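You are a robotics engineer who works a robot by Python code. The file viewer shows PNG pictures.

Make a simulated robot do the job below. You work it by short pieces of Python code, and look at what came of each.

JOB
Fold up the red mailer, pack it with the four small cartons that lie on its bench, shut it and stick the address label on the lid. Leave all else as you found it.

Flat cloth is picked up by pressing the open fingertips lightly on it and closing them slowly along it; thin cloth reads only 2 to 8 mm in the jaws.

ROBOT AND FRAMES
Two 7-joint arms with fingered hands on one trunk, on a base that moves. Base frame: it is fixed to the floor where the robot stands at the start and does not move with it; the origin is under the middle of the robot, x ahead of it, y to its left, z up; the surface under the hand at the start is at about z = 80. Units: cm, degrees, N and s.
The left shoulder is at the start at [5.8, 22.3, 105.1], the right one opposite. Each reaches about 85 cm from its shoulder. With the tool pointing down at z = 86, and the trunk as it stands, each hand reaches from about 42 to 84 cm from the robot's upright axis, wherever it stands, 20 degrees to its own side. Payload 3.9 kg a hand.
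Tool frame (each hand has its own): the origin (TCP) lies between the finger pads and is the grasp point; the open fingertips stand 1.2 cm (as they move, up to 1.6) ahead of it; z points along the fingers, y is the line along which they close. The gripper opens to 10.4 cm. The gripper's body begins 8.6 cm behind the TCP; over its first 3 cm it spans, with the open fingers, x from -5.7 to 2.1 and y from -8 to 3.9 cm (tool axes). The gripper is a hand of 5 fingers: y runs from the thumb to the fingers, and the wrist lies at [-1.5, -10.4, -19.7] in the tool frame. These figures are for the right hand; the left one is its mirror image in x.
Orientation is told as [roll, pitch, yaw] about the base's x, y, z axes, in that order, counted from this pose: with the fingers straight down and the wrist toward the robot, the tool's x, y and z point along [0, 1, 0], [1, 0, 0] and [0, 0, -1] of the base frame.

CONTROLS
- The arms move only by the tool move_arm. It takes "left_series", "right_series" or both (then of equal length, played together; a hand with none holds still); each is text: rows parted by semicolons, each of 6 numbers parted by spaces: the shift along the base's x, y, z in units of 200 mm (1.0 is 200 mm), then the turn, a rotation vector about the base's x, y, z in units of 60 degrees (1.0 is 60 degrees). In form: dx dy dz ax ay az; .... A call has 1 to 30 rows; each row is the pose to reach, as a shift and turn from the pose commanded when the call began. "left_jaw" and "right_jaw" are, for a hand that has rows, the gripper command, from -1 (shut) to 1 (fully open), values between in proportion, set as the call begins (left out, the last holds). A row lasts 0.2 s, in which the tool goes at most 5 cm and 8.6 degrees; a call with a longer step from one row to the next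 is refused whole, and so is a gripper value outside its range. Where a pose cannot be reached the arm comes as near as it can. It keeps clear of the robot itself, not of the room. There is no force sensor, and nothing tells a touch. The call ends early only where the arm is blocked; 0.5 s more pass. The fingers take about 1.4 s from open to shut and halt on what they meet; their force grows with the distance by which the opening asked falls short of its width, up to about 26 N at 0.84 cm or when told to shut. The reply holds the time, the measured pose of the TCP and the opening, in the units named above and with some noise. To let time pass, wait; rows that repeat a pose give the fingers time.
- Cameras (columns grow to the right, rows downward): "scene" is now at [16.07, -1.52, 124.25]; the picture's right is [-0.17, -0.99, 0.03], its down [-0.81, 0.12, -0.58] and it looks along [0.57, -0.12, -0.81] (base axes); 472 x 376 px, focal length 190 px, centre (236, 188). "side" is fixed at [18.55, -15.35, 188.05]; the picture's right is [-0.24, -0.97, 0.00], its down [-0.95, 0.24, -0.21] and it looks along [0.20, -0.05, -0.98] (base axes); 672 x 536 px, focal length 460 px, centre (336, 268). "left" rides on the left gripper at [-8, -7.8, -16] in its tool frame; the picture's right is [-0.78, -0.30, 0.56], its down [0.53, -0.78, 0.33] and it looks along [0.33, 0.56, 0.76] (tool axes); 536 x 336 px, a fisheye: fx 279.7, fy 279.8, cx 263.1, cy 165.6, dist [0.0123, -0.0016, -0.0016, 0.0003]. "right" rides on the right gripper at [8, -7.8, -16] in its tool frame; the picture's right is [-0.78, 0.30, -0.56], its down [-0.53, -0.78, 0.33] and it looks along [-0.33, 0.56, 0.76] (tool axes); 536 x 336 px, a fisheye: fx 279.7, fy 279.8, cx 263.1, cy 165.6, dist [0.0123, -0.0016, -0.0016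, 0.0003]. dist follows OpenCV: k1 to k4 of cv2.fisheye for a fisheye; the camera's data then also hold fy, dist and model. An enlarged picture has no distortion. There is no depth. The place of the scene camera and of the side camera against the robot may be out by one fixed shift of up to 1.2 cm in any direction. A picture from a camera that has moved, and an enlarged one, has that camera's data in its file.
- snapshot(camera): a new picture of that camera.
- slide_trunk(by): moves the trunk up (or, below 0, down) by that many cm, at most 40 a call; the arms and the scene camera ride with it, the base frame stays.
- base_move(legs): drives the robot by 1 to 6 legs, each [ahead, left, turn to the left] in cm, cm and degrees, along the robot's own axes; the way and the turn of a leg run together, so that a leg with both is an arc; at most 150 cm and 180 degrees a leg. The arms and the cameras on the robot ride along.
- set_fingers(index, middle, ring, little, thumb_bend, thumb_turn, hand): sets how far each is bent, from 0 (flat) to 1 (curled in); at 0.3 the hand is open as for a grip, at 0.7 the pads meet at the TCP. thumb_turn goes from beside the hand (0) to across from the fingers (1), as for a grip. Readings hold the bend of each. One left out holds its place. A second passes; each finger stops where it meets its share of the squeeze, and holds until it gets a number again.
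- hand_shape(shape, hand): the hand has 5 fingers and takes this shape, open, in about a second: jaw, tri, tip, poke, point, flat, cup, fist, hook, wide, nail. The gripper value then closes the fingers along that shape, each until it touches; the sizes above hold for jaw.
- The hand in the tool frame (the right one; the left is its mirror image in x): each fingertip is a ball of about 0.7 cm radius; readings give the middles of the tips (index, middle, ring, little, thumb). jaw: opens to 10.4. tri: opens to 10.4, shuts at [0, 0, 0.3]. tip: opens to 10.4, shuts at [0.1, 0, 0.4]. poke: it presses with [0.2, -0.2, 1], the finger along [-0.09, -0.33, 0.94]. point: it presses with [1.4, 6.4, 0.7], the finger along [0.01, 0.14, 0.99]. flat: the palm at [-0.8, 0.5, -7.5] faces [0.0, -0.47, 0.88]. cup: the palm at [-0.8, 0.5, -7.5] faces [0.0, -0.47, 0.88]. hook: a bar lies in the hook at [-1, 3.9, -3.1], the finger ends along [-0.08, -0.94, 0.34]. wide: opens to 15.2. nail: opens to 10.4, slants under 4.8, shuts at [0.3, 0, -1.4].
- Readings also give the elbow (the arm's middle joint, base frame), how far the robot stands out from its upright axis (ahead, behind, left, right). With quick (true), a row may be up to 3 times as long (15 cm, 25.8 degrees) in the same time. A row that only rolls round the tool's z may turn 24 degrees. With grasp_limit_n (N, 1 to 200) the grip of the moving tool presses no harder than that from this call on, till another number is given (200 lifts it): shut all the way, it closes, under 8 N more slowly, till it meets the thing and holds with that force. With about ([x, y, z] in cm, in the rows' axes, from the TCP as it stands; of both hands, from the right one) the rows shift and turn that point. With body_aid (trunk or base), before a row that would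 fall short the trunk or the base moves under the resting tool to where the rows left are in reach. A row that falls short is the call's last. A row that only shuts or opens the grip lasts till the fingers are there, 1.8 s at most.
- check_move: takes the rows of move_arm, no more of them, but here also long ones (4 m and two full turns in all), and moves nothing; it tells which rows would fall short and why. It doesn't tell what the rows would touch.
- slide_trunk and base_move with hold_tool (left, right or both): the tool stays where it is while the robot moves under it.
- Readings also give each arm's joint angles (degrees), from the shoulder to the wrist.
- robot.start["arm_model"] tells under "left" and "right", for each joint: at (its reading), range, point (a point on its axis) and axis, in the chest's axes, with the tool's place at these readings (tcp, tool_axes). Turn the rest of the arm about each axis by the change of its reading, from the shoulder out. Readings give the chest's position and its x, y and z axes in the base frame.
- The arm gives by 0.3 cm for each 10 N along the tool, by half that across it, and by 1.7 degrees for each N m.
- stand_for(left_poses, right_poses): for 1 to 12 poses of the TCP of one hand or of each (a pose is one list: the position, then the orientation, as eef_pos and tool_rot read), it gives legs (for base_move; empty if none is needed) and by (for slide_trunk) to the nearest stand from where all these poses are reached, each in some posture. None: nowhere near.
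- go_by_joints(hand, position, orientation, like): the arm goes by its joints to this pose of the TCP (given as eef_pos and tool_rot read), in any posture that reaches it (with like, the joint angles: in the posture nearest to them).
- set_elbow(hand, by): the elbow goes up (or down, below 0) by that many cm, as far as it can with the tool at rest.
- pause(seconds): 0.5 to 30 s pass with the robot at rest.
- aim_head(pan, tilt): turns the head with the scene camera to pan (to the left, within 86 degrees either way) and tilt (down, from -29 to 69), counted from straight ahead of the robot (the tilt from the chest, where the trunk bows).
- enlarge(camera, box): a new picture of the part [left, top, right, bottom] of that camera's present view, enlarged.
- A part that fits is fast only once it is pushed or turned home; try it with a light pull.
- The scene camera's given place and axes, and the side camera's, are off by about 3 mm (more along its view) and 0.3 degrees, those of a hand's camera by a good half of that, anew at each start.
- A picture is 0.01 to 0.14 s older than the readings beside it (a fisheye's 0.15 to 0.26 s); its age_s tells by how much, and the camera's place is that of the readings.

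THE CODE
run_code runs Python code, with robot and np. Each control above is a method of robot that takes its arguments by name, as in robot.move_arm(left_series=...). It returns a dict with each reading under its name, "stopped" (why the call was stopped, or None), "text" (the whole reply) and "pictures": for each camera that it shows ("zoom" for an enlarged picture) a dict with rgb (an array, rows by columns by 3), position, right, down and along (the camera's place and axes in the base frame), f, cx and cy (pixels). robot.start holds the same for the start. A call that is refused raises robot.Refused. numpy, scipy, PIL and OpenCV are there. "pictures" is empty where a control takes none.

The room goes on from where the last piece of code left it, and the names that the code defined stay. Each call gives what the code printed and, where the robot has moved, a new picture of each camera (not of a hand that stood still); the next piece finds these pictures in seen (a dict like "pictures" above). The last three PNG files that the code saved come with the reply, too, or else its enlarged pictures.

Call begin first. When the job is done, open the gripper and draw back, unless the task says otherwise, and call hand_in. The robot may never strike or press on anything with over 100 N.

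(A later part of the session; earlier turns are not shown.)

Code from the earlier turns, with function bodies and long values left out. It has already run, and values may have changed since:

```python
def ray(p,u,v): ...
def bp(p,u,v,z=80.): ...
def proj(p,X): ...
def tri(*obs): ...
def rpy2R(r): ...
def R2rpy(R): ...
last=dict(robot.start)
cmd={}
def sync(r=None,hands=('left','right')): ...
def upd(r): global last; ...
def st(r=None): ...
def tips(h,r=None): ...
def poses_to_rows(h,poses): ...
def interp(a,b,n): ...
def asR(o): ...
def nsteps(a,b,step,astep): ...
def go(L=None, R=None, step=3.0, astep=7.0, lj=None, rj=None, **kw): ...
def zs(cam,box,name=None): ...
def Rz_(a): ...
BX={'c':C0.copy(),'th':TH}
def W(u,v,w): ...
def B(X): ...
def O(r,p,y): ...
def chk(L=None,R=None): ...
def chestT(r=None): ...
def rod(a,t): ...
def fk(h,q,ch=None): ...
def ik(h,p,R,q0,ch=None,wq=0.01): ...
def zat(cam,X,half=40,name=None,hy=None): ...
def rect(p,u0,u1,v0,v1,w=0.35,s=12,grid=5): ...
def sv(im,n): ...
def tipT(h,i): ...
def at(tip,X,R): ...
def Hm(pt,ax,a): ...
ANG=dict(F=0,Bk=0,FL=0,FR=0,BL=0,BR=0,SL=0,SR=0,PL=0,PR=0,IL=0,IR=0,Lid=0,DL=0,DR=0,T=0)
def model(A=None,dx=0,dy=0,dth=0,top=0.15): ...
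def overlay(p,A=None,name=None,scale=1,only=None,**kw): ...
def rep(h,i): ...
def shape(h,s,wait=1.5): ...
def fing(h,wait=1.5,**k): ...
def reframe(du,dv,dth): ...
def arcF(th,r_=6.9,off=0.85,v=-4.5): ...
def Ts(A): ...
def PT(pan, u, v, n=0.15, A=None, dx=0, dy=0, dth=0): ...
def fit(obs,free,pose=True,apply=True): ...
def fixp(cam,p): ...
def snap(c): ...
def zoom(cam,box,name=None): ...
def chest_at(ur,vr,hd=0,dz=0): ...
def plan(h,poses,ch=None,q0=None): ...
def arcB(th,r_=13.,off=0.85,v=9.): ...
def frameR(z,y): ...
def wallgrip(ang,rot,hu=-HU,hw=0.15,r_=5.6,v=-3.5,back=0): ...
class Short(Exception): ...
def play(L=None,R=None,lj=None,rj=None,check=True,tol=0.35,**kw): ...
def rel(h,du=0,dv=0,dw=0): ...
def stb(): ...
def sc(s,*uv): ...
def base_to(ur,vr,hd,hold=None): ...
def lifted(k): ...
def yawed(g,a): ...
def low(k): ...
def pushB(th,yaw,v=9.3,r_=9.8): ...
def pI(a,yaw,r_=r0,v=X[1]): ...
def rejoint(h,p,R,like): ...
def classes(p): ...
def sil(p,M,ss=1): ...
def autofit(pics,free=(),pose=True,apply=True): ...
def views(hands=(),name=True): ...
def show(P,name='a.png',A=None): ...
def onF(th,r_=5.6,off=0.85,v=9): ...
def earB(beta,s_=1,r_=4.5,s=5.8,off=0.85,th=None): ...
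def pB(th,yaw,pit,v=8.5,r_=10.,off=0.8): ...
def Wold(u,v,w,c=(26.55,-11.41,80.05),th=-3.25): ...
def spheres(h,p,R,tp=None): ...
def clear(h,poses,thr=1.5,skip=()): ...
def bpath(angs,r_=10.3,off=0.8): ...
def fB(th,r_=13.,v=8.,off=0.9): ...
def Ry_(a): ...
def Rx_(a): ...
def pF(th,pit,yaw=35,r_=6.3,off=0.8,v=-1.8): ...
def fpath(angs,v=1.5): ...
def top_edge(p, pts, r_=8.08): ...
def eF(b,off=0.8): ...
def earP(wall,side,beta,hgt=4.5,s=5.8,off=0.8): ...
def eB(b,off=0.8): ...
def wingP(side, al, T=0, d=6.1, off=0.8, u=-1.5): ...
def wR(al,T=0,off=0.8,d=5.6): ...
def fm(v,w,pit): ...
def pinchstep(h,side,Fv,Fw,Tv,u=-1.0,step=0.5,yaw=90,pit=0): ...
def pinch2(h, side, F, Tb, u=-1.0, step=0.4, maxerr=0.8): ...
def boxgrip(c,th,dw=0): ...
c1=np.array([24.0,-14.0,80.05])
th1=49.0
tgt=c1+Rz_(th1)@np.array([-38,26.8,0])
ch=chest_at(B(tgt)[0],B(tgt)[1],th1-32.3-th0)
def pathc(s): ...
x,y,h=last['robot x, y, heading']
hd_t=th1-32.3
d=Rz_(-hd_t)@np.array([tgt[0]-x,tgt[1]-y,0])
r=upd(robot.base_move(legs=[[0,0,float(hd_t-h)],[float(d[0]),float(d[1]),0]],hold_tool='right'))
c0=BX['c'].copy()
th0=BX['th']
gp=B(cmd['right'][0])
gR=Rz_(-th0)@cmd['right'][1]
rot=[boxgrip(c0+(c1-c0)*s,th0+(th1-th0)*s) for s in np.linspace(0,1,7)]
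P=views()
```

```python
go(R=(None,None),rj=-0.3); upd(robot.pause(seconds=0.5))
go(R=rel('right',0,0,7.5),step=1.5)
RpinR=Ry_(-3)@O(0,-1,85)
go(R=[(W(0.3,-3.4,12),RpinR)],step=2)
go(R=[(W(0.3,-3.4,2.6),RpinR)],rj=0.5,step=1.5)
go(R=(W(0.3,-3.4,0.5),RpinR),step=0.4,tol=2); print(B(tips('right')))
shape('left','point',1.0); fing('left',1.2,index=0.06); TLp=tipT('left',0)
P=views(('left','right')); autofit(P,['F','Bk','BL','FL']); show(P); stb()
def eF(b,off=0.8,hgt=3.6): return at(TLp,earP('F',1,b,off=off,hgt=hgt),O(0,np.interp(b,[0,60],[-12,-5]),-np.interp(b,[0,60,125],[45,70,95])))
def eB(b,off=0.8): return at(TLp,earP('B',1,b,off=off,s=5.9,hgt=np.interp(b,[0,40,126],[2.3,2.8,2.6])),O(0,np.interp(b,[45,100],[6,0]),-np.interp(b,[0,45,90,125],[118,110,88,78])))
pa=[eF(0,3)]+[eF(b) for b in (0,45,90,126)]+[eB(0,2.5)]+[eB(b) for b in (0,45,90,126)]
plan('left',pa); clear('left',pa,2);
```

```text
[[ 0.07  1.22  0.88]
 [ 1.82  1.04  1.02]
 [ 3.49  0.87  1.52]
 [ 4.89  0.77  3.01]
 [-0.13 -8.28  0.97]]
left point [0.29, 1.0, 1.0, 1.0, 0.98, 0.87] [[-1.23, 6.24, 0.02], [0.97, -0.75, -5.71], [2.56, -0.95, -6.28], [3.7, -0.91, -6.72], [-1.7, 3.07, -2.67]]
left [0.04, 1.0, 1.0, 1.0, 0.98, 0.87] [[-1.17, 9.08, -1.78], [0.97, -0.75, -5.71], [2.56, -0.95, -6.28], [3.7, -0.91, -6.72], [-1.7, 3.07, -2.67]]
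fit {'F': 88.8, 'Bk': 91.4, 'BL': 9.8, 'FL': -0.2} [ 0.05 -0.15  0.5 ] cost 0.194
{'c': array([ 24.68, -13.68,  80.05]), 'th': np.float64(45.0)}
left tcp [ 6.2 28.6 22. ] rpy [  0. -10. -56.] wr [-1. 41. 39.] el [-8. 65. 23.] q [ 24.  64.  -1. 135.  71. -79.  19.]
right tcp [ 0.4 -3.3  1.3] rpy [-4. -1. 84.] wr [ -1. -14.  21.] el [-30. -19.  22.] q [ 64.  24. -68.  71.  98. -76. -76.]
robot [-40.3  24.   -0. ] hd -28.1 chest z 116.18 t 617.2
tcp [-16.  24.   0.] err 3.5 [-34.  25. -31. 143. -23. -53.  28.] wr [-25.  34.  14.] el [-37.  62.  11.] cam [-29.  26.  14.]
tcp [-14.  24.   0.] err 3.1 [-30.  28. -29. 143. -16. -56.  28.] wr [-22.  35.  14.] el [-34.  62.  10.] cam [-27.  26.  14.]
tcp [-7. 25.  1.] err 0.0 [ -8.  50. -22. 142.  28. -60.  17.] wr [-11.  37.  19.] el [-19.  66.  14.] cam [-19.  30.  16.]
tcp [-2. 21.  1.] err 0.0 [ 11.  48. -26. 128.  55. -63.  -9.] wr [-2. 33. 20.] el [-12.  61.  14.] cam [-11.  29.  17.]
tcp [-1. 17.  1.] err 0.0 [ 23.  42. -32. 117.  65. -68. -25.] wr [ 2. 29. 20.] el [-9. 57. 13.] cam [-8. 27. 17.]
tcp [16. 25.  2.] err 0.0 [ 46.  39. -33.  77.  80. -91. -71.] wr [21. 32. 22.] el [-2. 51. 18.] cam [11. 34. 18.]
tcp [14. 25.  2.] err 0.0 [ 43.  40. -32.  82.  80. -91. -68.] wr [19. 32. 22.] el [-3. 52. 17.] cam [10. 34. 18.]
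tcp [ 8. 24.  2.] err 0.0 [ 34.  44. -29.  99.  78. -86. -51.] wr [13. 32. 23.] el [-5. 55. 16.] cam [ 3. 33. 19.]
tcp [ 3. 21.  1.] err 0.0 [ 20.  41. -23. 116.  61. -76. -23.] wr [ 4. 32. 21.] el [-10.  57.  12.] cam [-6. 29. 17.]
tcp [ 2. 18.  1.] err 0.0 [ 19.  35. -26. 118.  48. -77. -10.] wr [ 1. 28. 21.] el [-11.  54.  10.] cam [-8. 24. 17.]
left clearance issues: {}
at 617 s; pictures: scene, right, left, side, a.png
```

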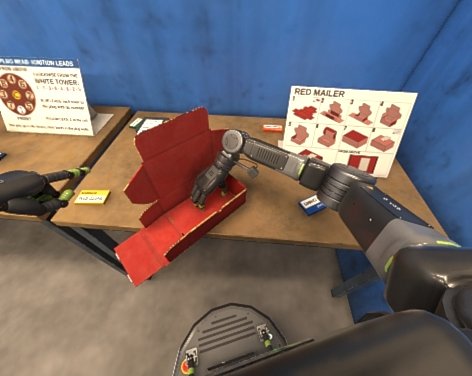

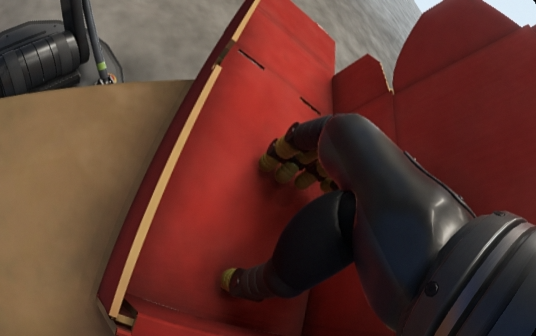

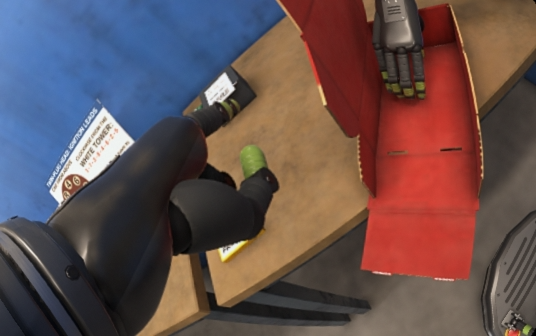

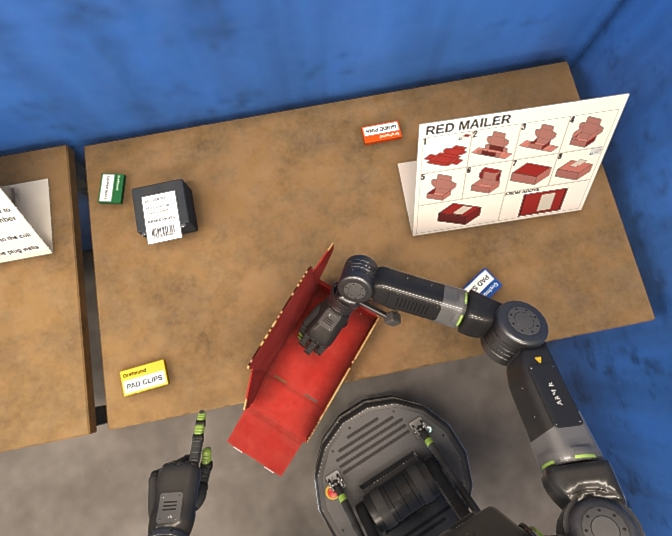

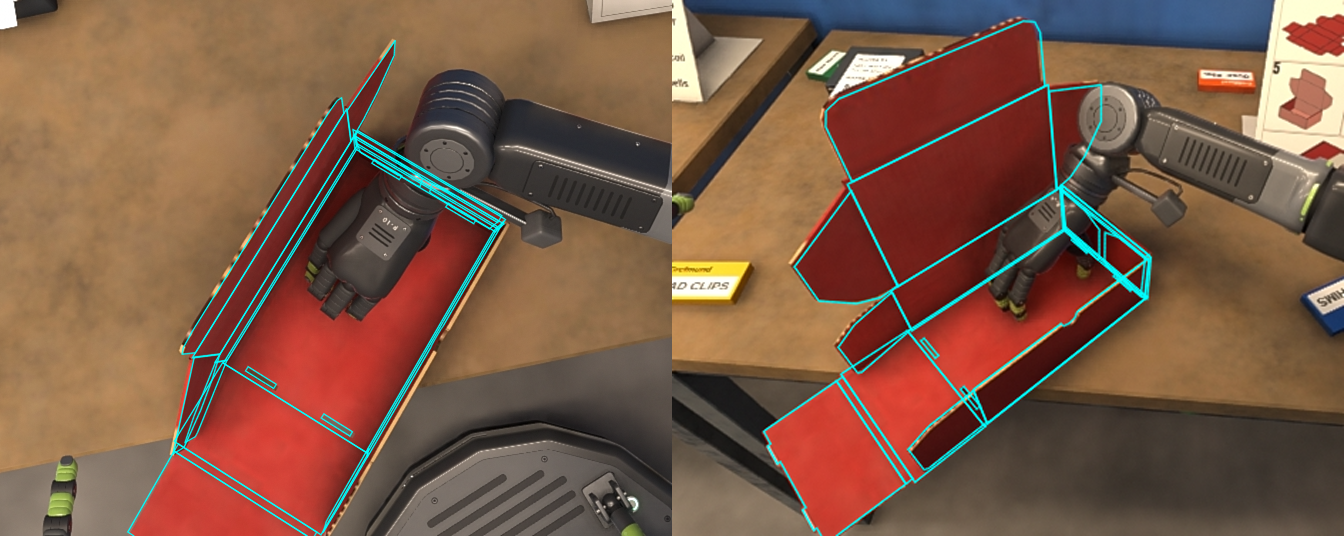

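```python
ANG['BL']=4; ANG['Bk']=90
go(L=[at(TLp,W(13,24,15),O(0,-3,-85)),at(TLp,W(12,21,5),O(0,5,-116)),eB(3,off=2.5)],step=2.5)
go(L=[eB(b) for b in (3,15,30,45)],step=0.5,astep=4); print(B(tips('left')[0]),B(earP('B',1,45,hgt=2.8,s=5.9)),last['left_fingertips'][0])
z=zat('side',W(3,12,4),60); overlay(z,dict(BL=45),'a.png'); z=zat('right',W(5,14,3),50,'b.png')
```

```text
[ 4.4  16.18  2.81] [ 4.11 16.24  2.95] [-0.86, 8.88, -1.56]
at 624 s; pictures: scene, left, side, a.png, b.png
```

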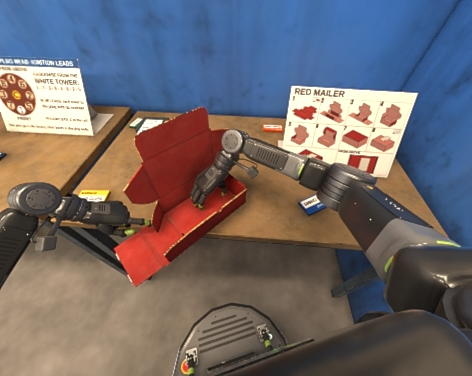

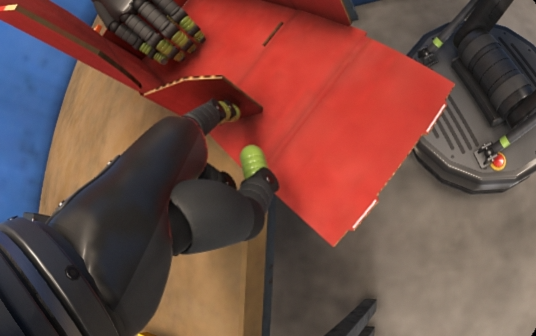

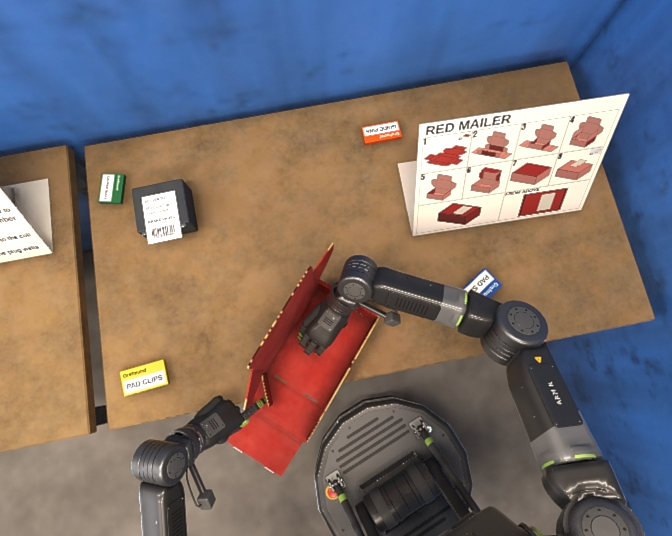

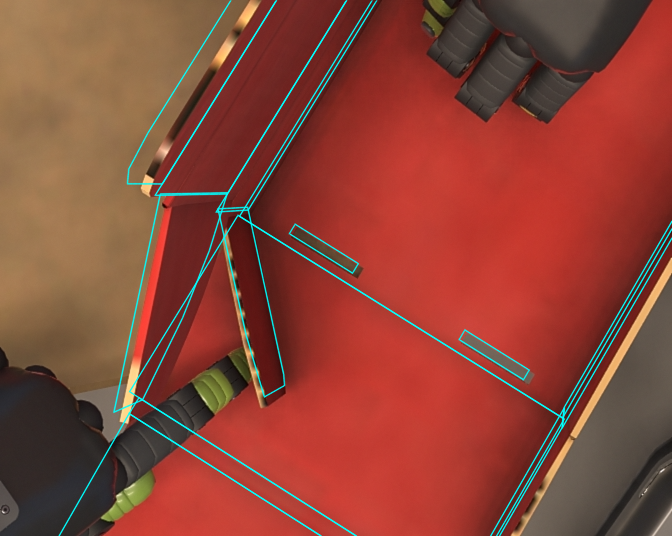

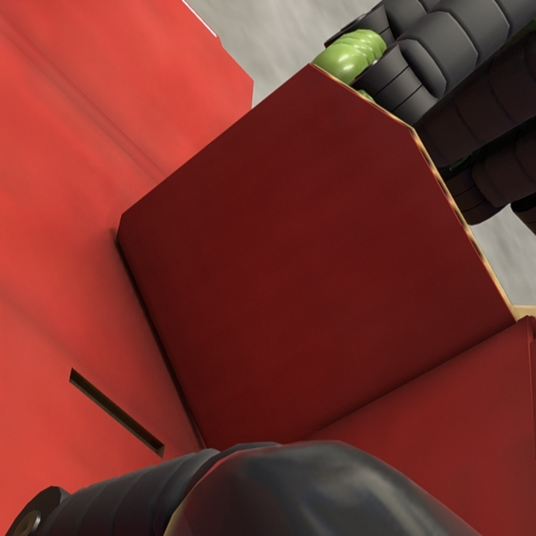

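```python
go(L=[eB(b) for b in (60,75,90,105,118,126)],step=0.5,astep=4); print(B(tips('left')[0]),B(earP('B',1,126,hgt=2.6,s=5.9)),last['left_fingertips'][0])
z=zat('side',W(3,12,4),60); overlay(z,dict(BL=126),'b.png')
go(L=[eB(b) for b in (110,90,75)]+[eB(75,off=4)],step=1.5,astep=6)
z=zat('side',W(3,12,4),60); overlay(z,dict(BL=86),'c.png');
```

```text
[2.67 8.88 2.72] [2.48 8.68 2.75] [-0.86, 8.88, -1.56]
at 631 s; pictures: scene, left, side, b.png, c.png
```

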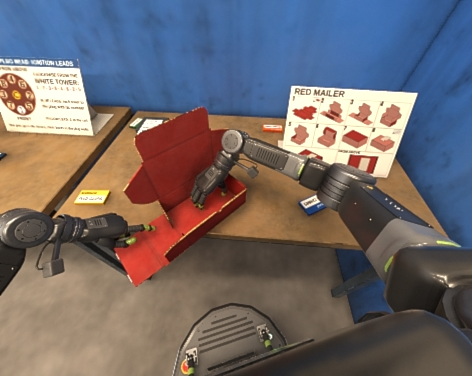

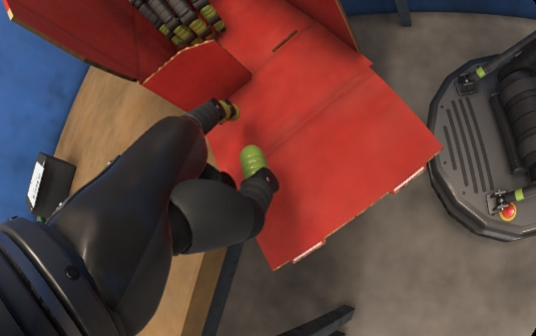

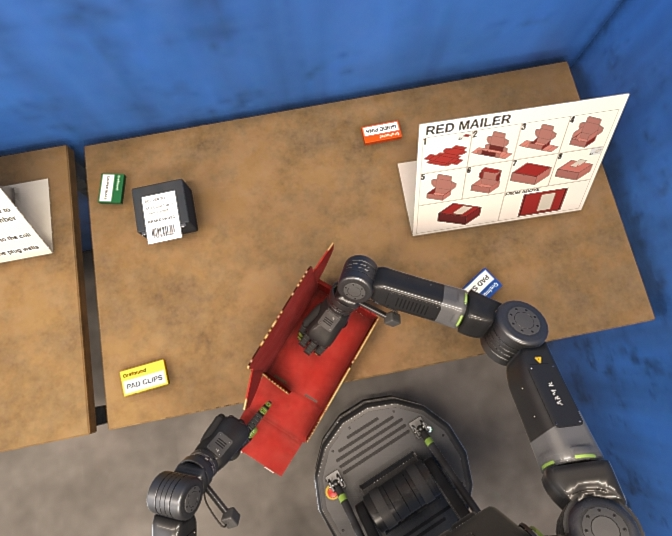

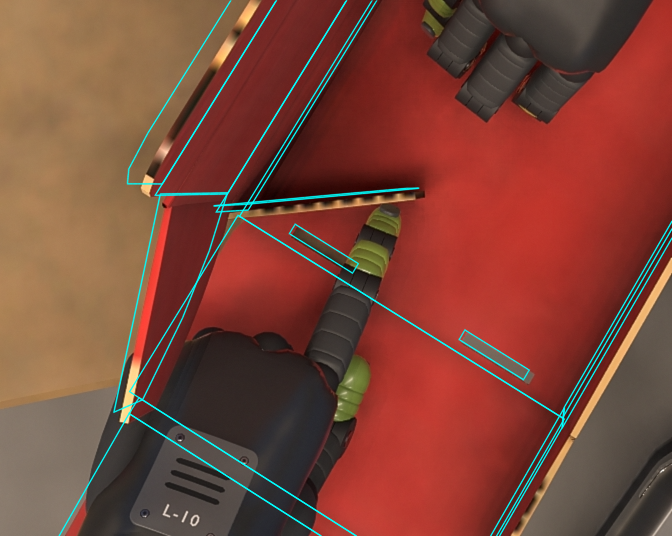

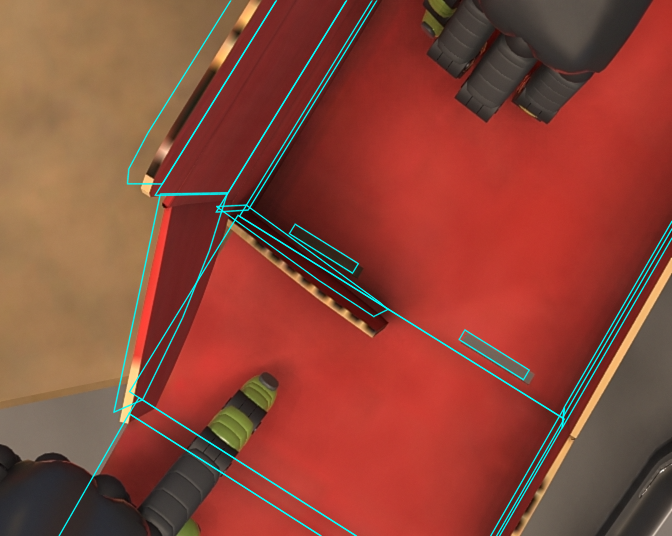

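```python
ANG['BL']=83; ANG['Bk']=91
go(L=at(TLp,W(-1,23,9),O(0,-5,-85)),step=2)
pa=[at(TLp,W(-9,22,8),O(0,-10,-62)),eF(0,3)]+[eF(b) for b in (0,45,90,126)]
for cand in [(-46,24,-12),(-48,22,-12)]:
    ch=chest_at(*cand); print(cand); plan('left',pa,ch); plan('right',[cmd['right']],ch)
go(R=(W(0.3,-3.4,1.6),RpinR),step=0.4,tol=2)
base_to(-48,22,-12,'right')
go(R=(W(0.3,-3.4,0.5),RpinR),step=0.4,tol=2); print(B(tips('right'))[[0,4]])
P=views(('left','right')); autofit(P,['F','FL']); show(P); chk(L=pa)
```

```text
(-46, 24, -12)
tcp [-12.  30.   5.] err 0.0 [  1.  38. -16. 138.  47. -70.  -7.] wr [-17.  43.  22.] el [-34.  65.  10.] cam [-24.  36.  19.]
tcp [-16.  24.   0.] err 0.0 [-12.  18. -28. 139.   6. -69.   3.] wr [-25.  35.  17.] el [-44.  56.   5.] cam [-29.  26.  14.]
tcp [-14.  24.   0.] err 0.0 [ -8.  18. -27. 137.  10. -69.   3.] wr [-23.  35.  17.] el [-42.  56.   5.] cam [-27.  26.  14.]
tcp [-7. 25.  1.] err 0.0 [ 12.  23. -23. 123.  40. -77. -14.] wr [-11.  37.  19.] el [-30.  56.   6.] cam [-19.  30.  16.]
tcp [-2. 21.  1.] err 0.0 [ 27.  19. -26. 104.  54. -81. -33.] wr [-2. 33. 20.] el [-23.  52.   8.] cam [-11.  29.  17.]
tcp [-1. 17.  1.] err 0.0 [ 36.  14. -30.  91.  61. -84. -46.] wr [ 2. 29. 20.] el [-19.  48.  10.] cam [-8. 27. 17.]
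tcp [ 0. -3.  0.] err 0.0 [ 61.  37. -63.  72. 100. -72. -75.] wr [ -0. -14.  20.] el [-30. -21.  22.] cam [ -9. -11.  16.]
(-48, 22, -12)
tcp [-12.  30.   5.] err 0.0 [  2.  43. -13. 135.  53. -67.  -9.] wr [-17.  43.  22.] el [-35.  65.  11.] cam [-24.  36.  19.]
tcp [-16.  24.   0.] err 0.0 [-10.  21. -24. 139.  13. -68.   2.] wr [-25.  35.  17.] el [-44.  56.   5.] cam [-29.  26.  14.]
tcp [-14.  24.   0.] err 0.0 [ -7.  21. -23. 136.  16. -68.   2.] wr [-23.  35.  17.] el [-42.  55.   5.] cam [-27.  26.  14.]
tcp [-7. 25.  1.] err 0.0 [ 13.  26. -20. 120.  45. -75. -17.] wr [-11.  37.  19.] el [-31.  56.   7.] cam [-19.  30.  16.]
tcp [-2. 21.  1.] err 0.0 [ 29.  22. -25. 101.  58. -81. -36.] wr [-2. 33. 20.] el [-24.  51.   9.] cam [-11.  29.  17.]
tcp [-1. 17.  1.] err 0.0 [ 37.  16. -28.  88.  63. -85. -50.] wr [ 2. 29. 20.] el [-21.  47.  11.] cam [-8. 27. 17.]
tcp [ 0. -3.  0.] err 0.0 [ 62.  33. -64.  67.  99. -72. -75.] wr [ -0. -14.  20.] el [-30. -21.  22.] cam [ -9. -11.  16.]
[]
left tcp [-11.9  40.5   6.4] rpy [ -0.  -5. -69.] wr [-15.  52.  25.] el [-37.  73.  22.] q [-14.  65.   6. 131.  82. -59. -26.]
right tcp [ 0.2 -3.6  1.4] rpy [-3. -1. 84.] wr [ -1. -14.  21.] el [-30. -22.  22.] q [ 63.  34. -64.  69.  99. -72. -74.]
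robot [-48.3  21.8  -0. ] hd -12.1 chest z 116.23 t 638.5
[[ 0.1   1.23  0.92]
 [-0.37 -8.37  0.98]]
fit {'F': 87.6, 'FL': -1.2} [ 0.1  -0.05  0.  ] cost 0.231
{'c': array([ 24.79, -13.64,  80.05]), 'th': np.float64(45.0)}
every row is in reach
left fingertips at the last pose, as now bent (base frame): [[16.7, -9.1, 83.9], [11.7, -0.3, 87.0], [12.7, 0.9, 87.6], [13.6, 1.7, 88.0], [12.3, -5.2, 84.4]]
at 640 s; pictures: scene, left, side, a.png
```

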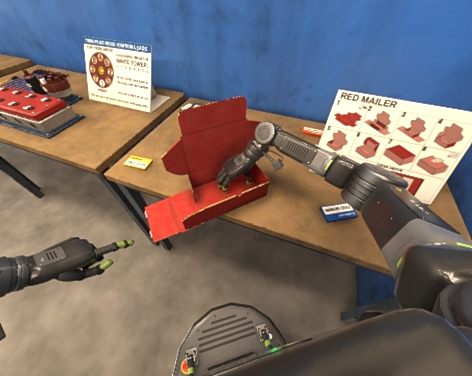

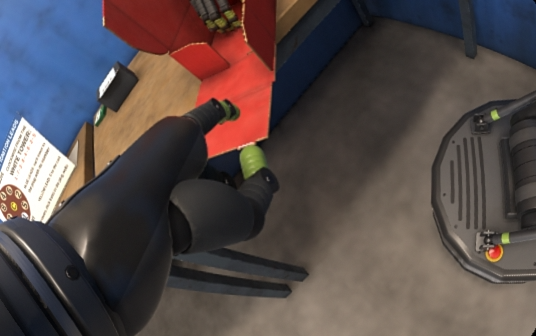

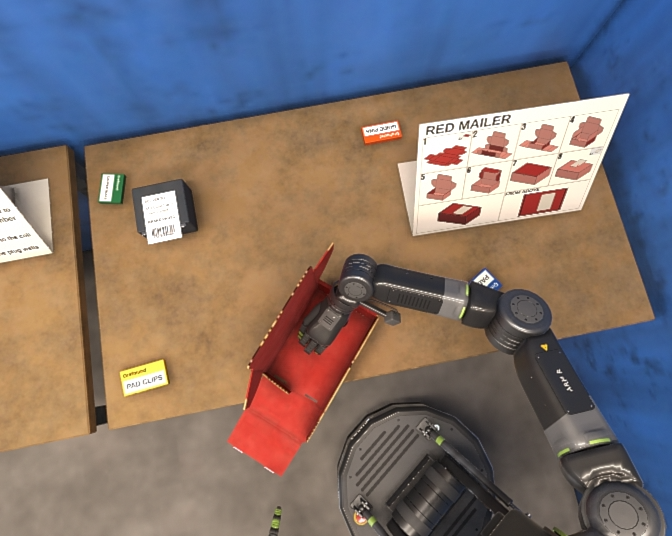

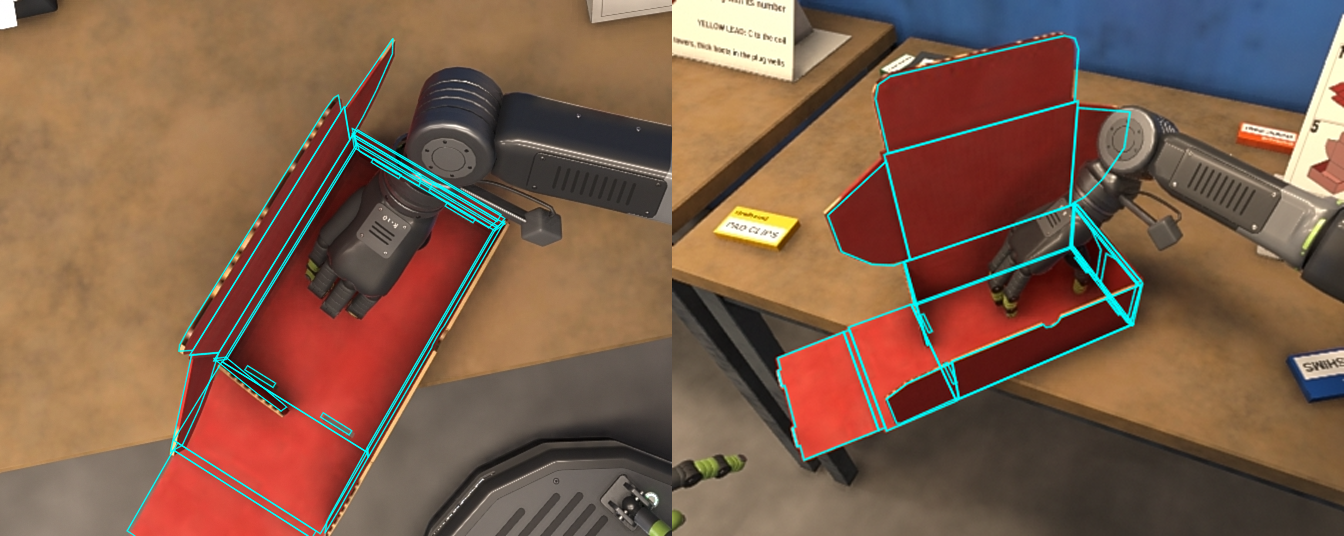

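```python
ANG['FL']=0; ANG['F']=88
go(L=pa[:2],step=2.5)
go(L=[eF(b) for b in (0,15,30,45,60,75,90)],step=0.6,astep=4); print(B(tips('left')[0]),B(earP('F',1,90,hgt=3.6)),last['left_fingertips'][0])
z=zat('side',W(-3,12,4),60); overlay(z,dict(FL=90),'a.png')
go(L=[eF(b) for b in (100,112,127)],step=0.5,astep=4); print(B(tips('left')[0]),B(earP('F',1,127,hgt=3.6)))
z=zat('side',W(-3,12,4),60); overlay(z,dict(FL=127),'b.png')
go(L=[eF(b) for b in (110,90,75)]+[eF(75,off=4)],step=1.5,astep=6)
z=zat('side',W(-3,12,4),60); overlay(z,dict(FL=86),'c.png');
```

```text
[-1.84 12.58  3.84] [-2.05 12.3   3.95] [-0.82, 8.88, -1.62]
[-2.44  8.73  3.94] [-2.74  8.65  3.93]
at 654 s; pictures: scene, left, side, a.png, b.png, c.png
```

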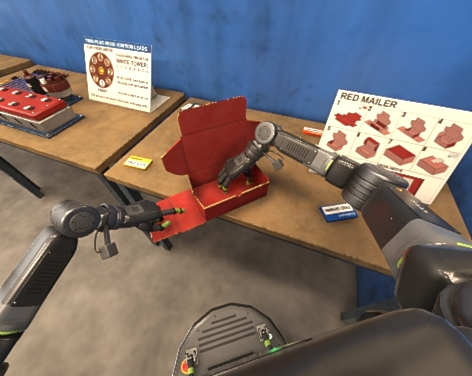

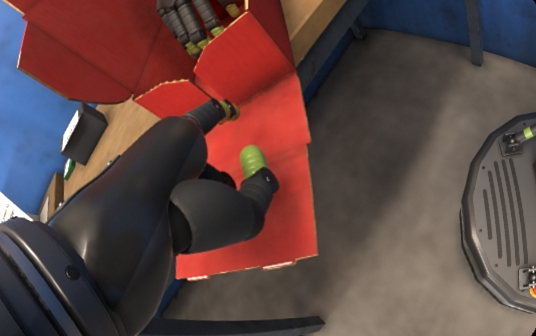

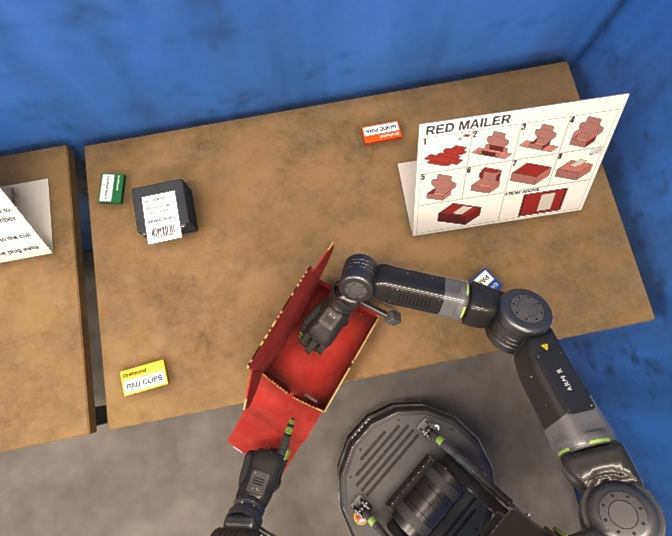

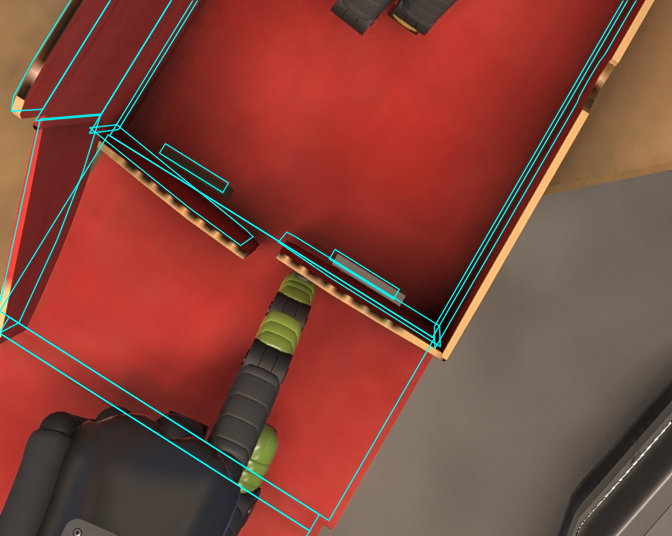

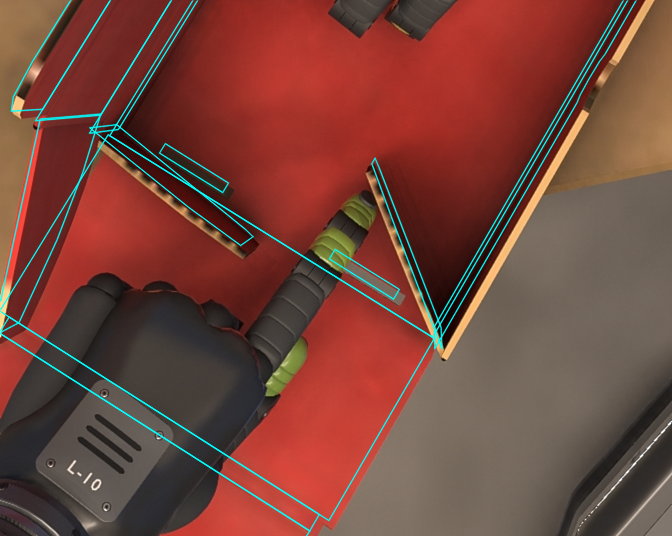

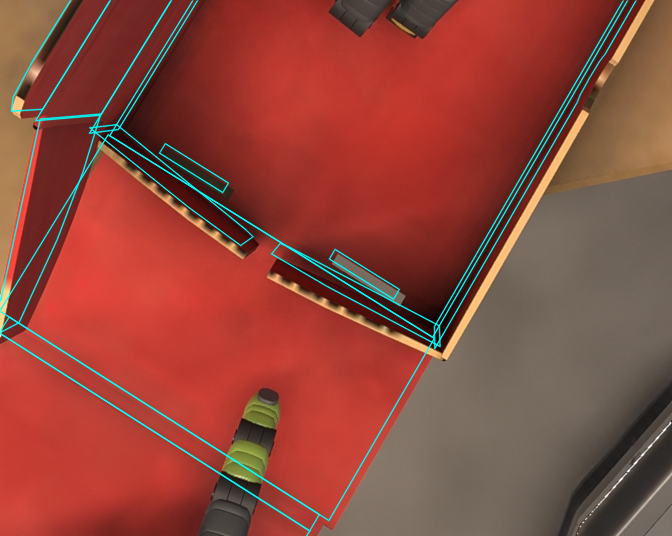

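```python
ANG['FL']=84
def flapP(side,beta,uu=24.8,s=5.3,n=0.85):
    k='D'+('L' if side>0 else 'R'); return PT(k,uu,side*(10.72+s),n=n,A={k:beta})
Rf=O(0,-25,-35)
pa=[at(TLp,W(-4,18,13),O(0,-15,-60)),at(TLp,flapP(1,25,n=2.5),Rf)]
go(L=pa,step=2.5)
pl=snap('left'); overlay(pl,{},'a.png',1.5)
go(L=[at(TLp,flapP(1,b),Rf) for b in (20,10,0,-10,-20)],step=0.5); print(B(tips('left')[0]),B(flapP(1,-20)))
z=zat('side',W(5,13,12),60); overlay(z,dict(DL=-20),'b.png')
go(L=[at(TLp,flapP(1,10,n=2.5),Rf),at(TLp,W(-3,26,14),O(0,-25,-65))],step=2)
ANG['DL']=-8; P=views(('left','right')); autofit(P,['Bk','DL'],pose=False); show(P,'c.png')
```

```text
[ 8.32 16.25 17.19] [ 8.44 15.99 17.25]
fit {'Bk': 84.0, 'DL': 16.0} None cost 0.193
at 662 s; pictures: scene, left, side, a.png, b.png, c.png
```

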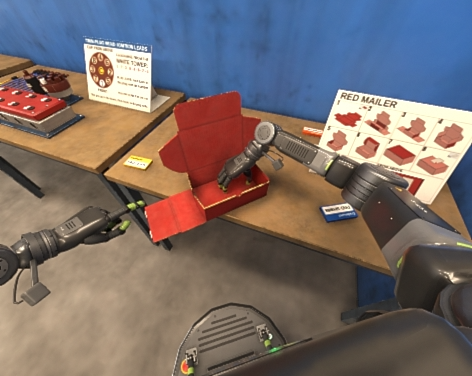

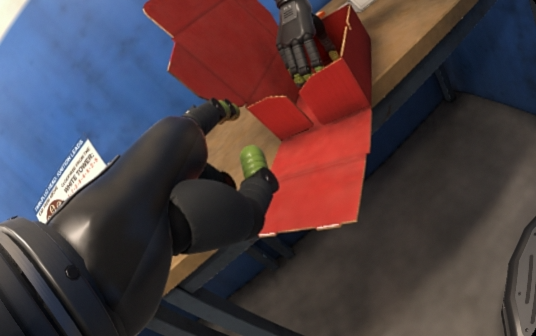

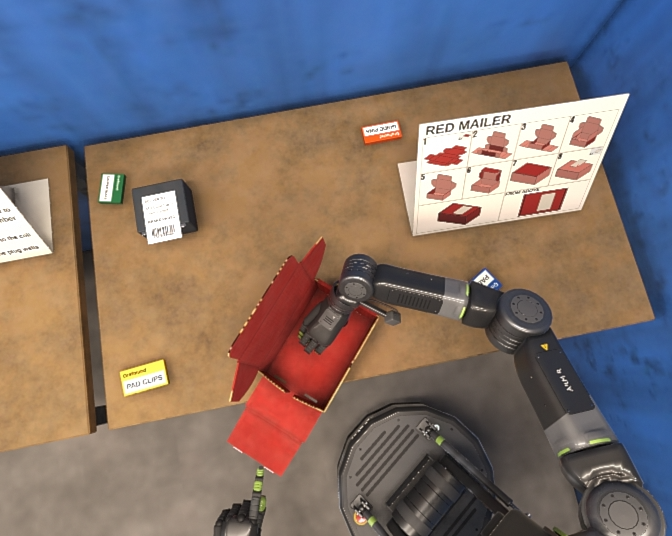

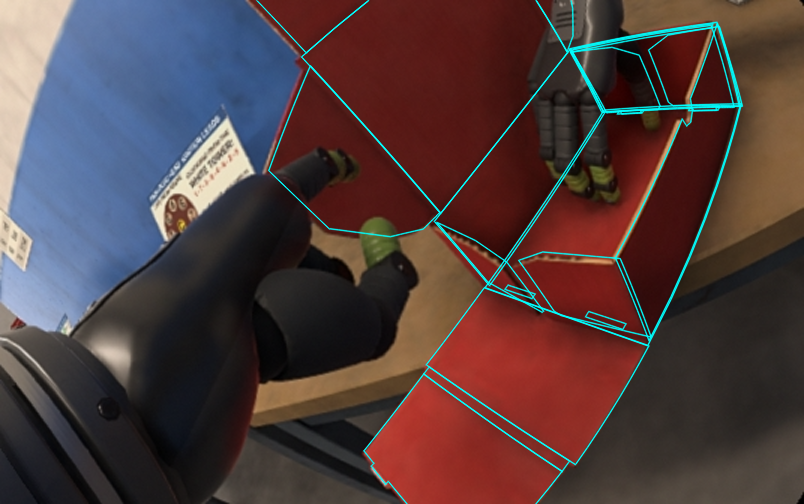

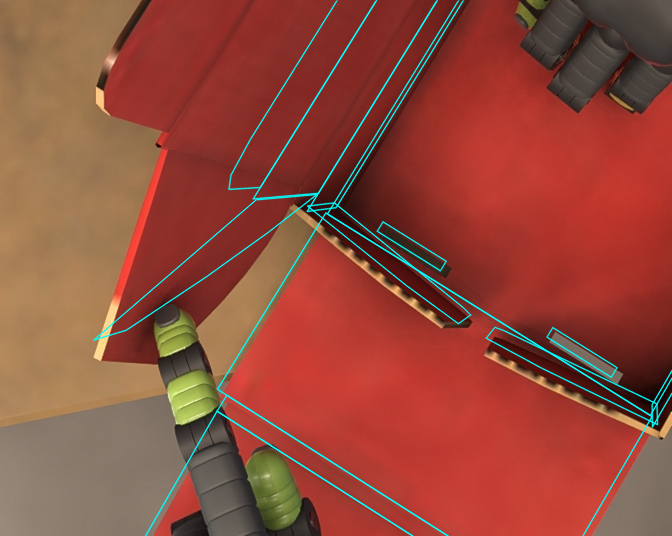

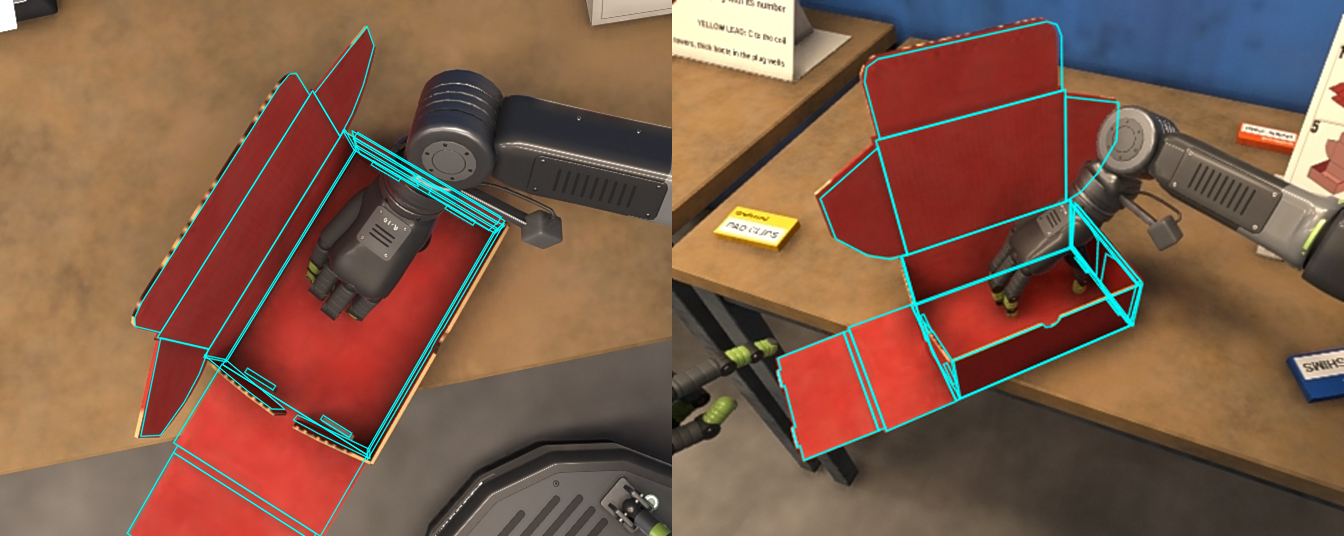

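```python
go(L=at(TLp,W(-1,36,8),O(0,-28,-90)),step=3)
shape('left','flat',2); TMl=tipT('left',1)
def wL(al,T=0,off=0.8,d=5.6):
    pit=np.interp(al+T,[0,90,150,180,225,270],[-30,-25,-3,8,26,42])
    return at(TMl,wingP(1,al,T,off=off,u=-0.3,d=d),O(0,pit,-np.interp(al+T,[0,90],[92,90])))
pa=[at(TMl,W(-0.3,32,2),O(0,-30,-92)),at(TMl,W(-0.3,31.5,-1.6),O(0,-30,-92)),wL(0,off=1.8)]+[wL(a) for a in (0,30,60,90)]+[wL(90,T) for T in (45,90,135)]
plan('left',pa); clear('left',pa,2); chk(L=pa)
pl=snap('left'); overlay(pl,{},'a.png',1.5); overlay(zat('right',W(0,11,3),70),{},'b.png');
```

```text
left flat [0.01, 0.0, 0.0, 0.01, 0.7, 0.0] [[-1.19, 9.68, -2.47], [1.1, 10.76, -1.85], [3.4, 9.7, -2.35], [5.58, 7.55, -3.52], [-4.01, 5.6, -4.71]]
tcp [-1. 40. -5.] err 0.0 [ 18.  43. -16.  71. 113. -79. -95.] wr [ 1. 59.  7.] el [-28.  63.  13.] cam [-9. 55.  5.]
tcp [-1. 40. -9.] err 0.0 [  20.   39.  -17.   64.  112.  -79. -100.] wr [ 1. 59.  3.] el [-28.  62.  12.] cam [-9. 55.  1.]
tcp [-1. 35. -9.] err 0.0 [ 20.  36. -20.  68. 109. -74. -96.] wr [ 1. 54.  3.] el [-28.  60.  11.] cam [-9. 50.  1.]
tcp [-1. 35. -8.] err 0.0 [ 20.  36. -19.  70. 109. -74. -94.] wr [ 1. 54.  4.] el [-28.  60.  11.] cam [-9. 50.  2.]
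tcp [-1. 33. -0.] err 0.0 [ 20.  42. -19.  86. 107. -71. -79.] wr [ 1. 52. 12.] el [-28.  63.  13.] cam [-9. 48. 10.]
tcp [-1. 29.  6.] err 0.0 [ 26.  41. -22.  96. 101. -68. -63.] wr [ 0. 47. 19.] el [-25.  62.  13.] cam [-9. 43. 17.]
tcp [-1. 22.  8.] err 0.0 [ 33.  35. -28.  99.  91. -66. -50.] wr [ 0. 39. 22.] el [-22.  58.  13.] cam [-9. 35. 20.]
tcp [-1. 19. 10.] err 0.0 [ 47.  29. -38.  99.  76. -77. -32.] wr [ 0. 32. 28.] el [-17.  54.  16.] cam [-9. 29. 25.]
tcp [-1. 17.  9.] err 0.0 [ 57.  22. -48.  94.  68. -88. -24.] wr [ 0. 24. 30.] el [-14.  49.  19.] cam [-9. 22. 26.]
tcp [-1. 17.  8.] err 0.0 [ 64.  15. -57.  85.  62. -99. -20.] wr [ 0. 18. 30.] el [-12.  44.  21.] cam [-9. 17. 26.]
left clearance issues: {}
every row is in reach
left fingertips at the last pose, as now bent (base frame): [[17.6, -10.3, 86.3], [19.7, -9.2, 85.3], [20.8, -7.2, 86.2], [21.3, -4.6, 88.2], [13.8, -10.4, 90.1]]
at 666 s; pictures: scene, left, side, a.png, b.png
```

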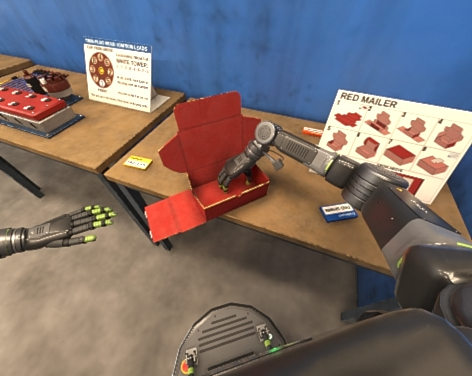

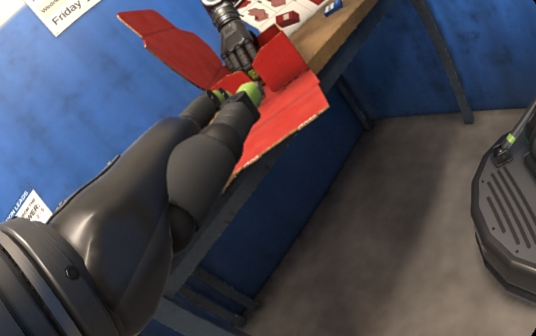

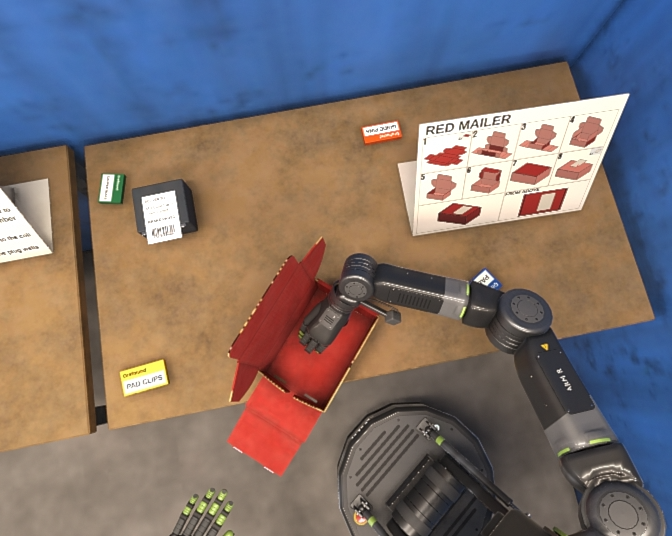

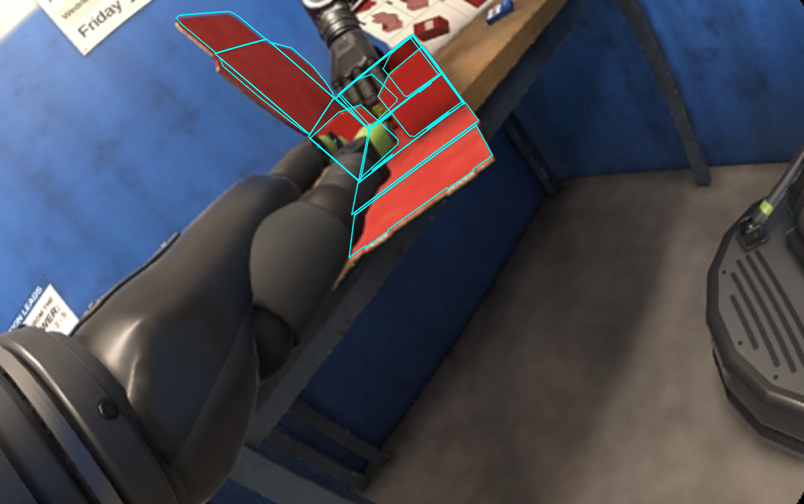

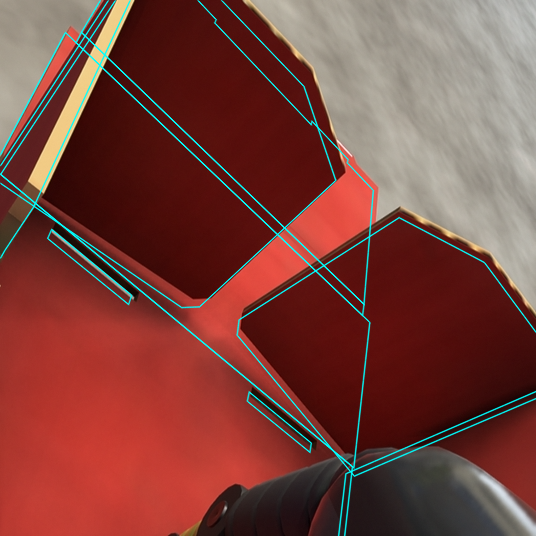

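```python
reframe(-0.1,0.2,0); ANG['F']=86
pa=[at(TMl,W(-0.3,32,2),O(0,-30,-92)),at(TMl,W(-0.3,31.5,-1.6),O(0,-30,-92)),wL(0,off=1.8)]
go(L=pa,step=2)
go(L=[wL(a) for a in (0,10,20,30,40,50,62)],step=1.0); stb(); print(B(tips('left')[1]),B(wingP(1,62,d=5.6)))
P=views(); show(P,A=dict(SL=62)); z=zat('right',W(7,17,14),60,'b.png'); z=zat('side',W(7,17,14),35,'c.png')
```

```text
{'c': array([ 24.57, -13.57,  80.05]), 'th': np.float64(45.0)}
left tcp [-1.5 28.2  6. ] rpy [  0. -27. -91.] wr [ 0. 46. 19.] el [-25.  62.  13.] q [ 26.  42. -23.  97. 102. -67. -62.]
right tcp [ 0.3 -3.7  1.3] rpy [-3. -1. 84.] wr [ -1. -14.  21.] el [-30. -22.  23.] q [ 63.  34. -64.  69.  99. -72. -74.]
robot [-48.3  21.6  -0. ] hd -12.2 chest z 116.22 t 673.1
[-0.44 19.52 12.46] [-1.5  19.35 12.49]
at 673 s; pictures: scene, left, side, a.png, b.png, c.png
```

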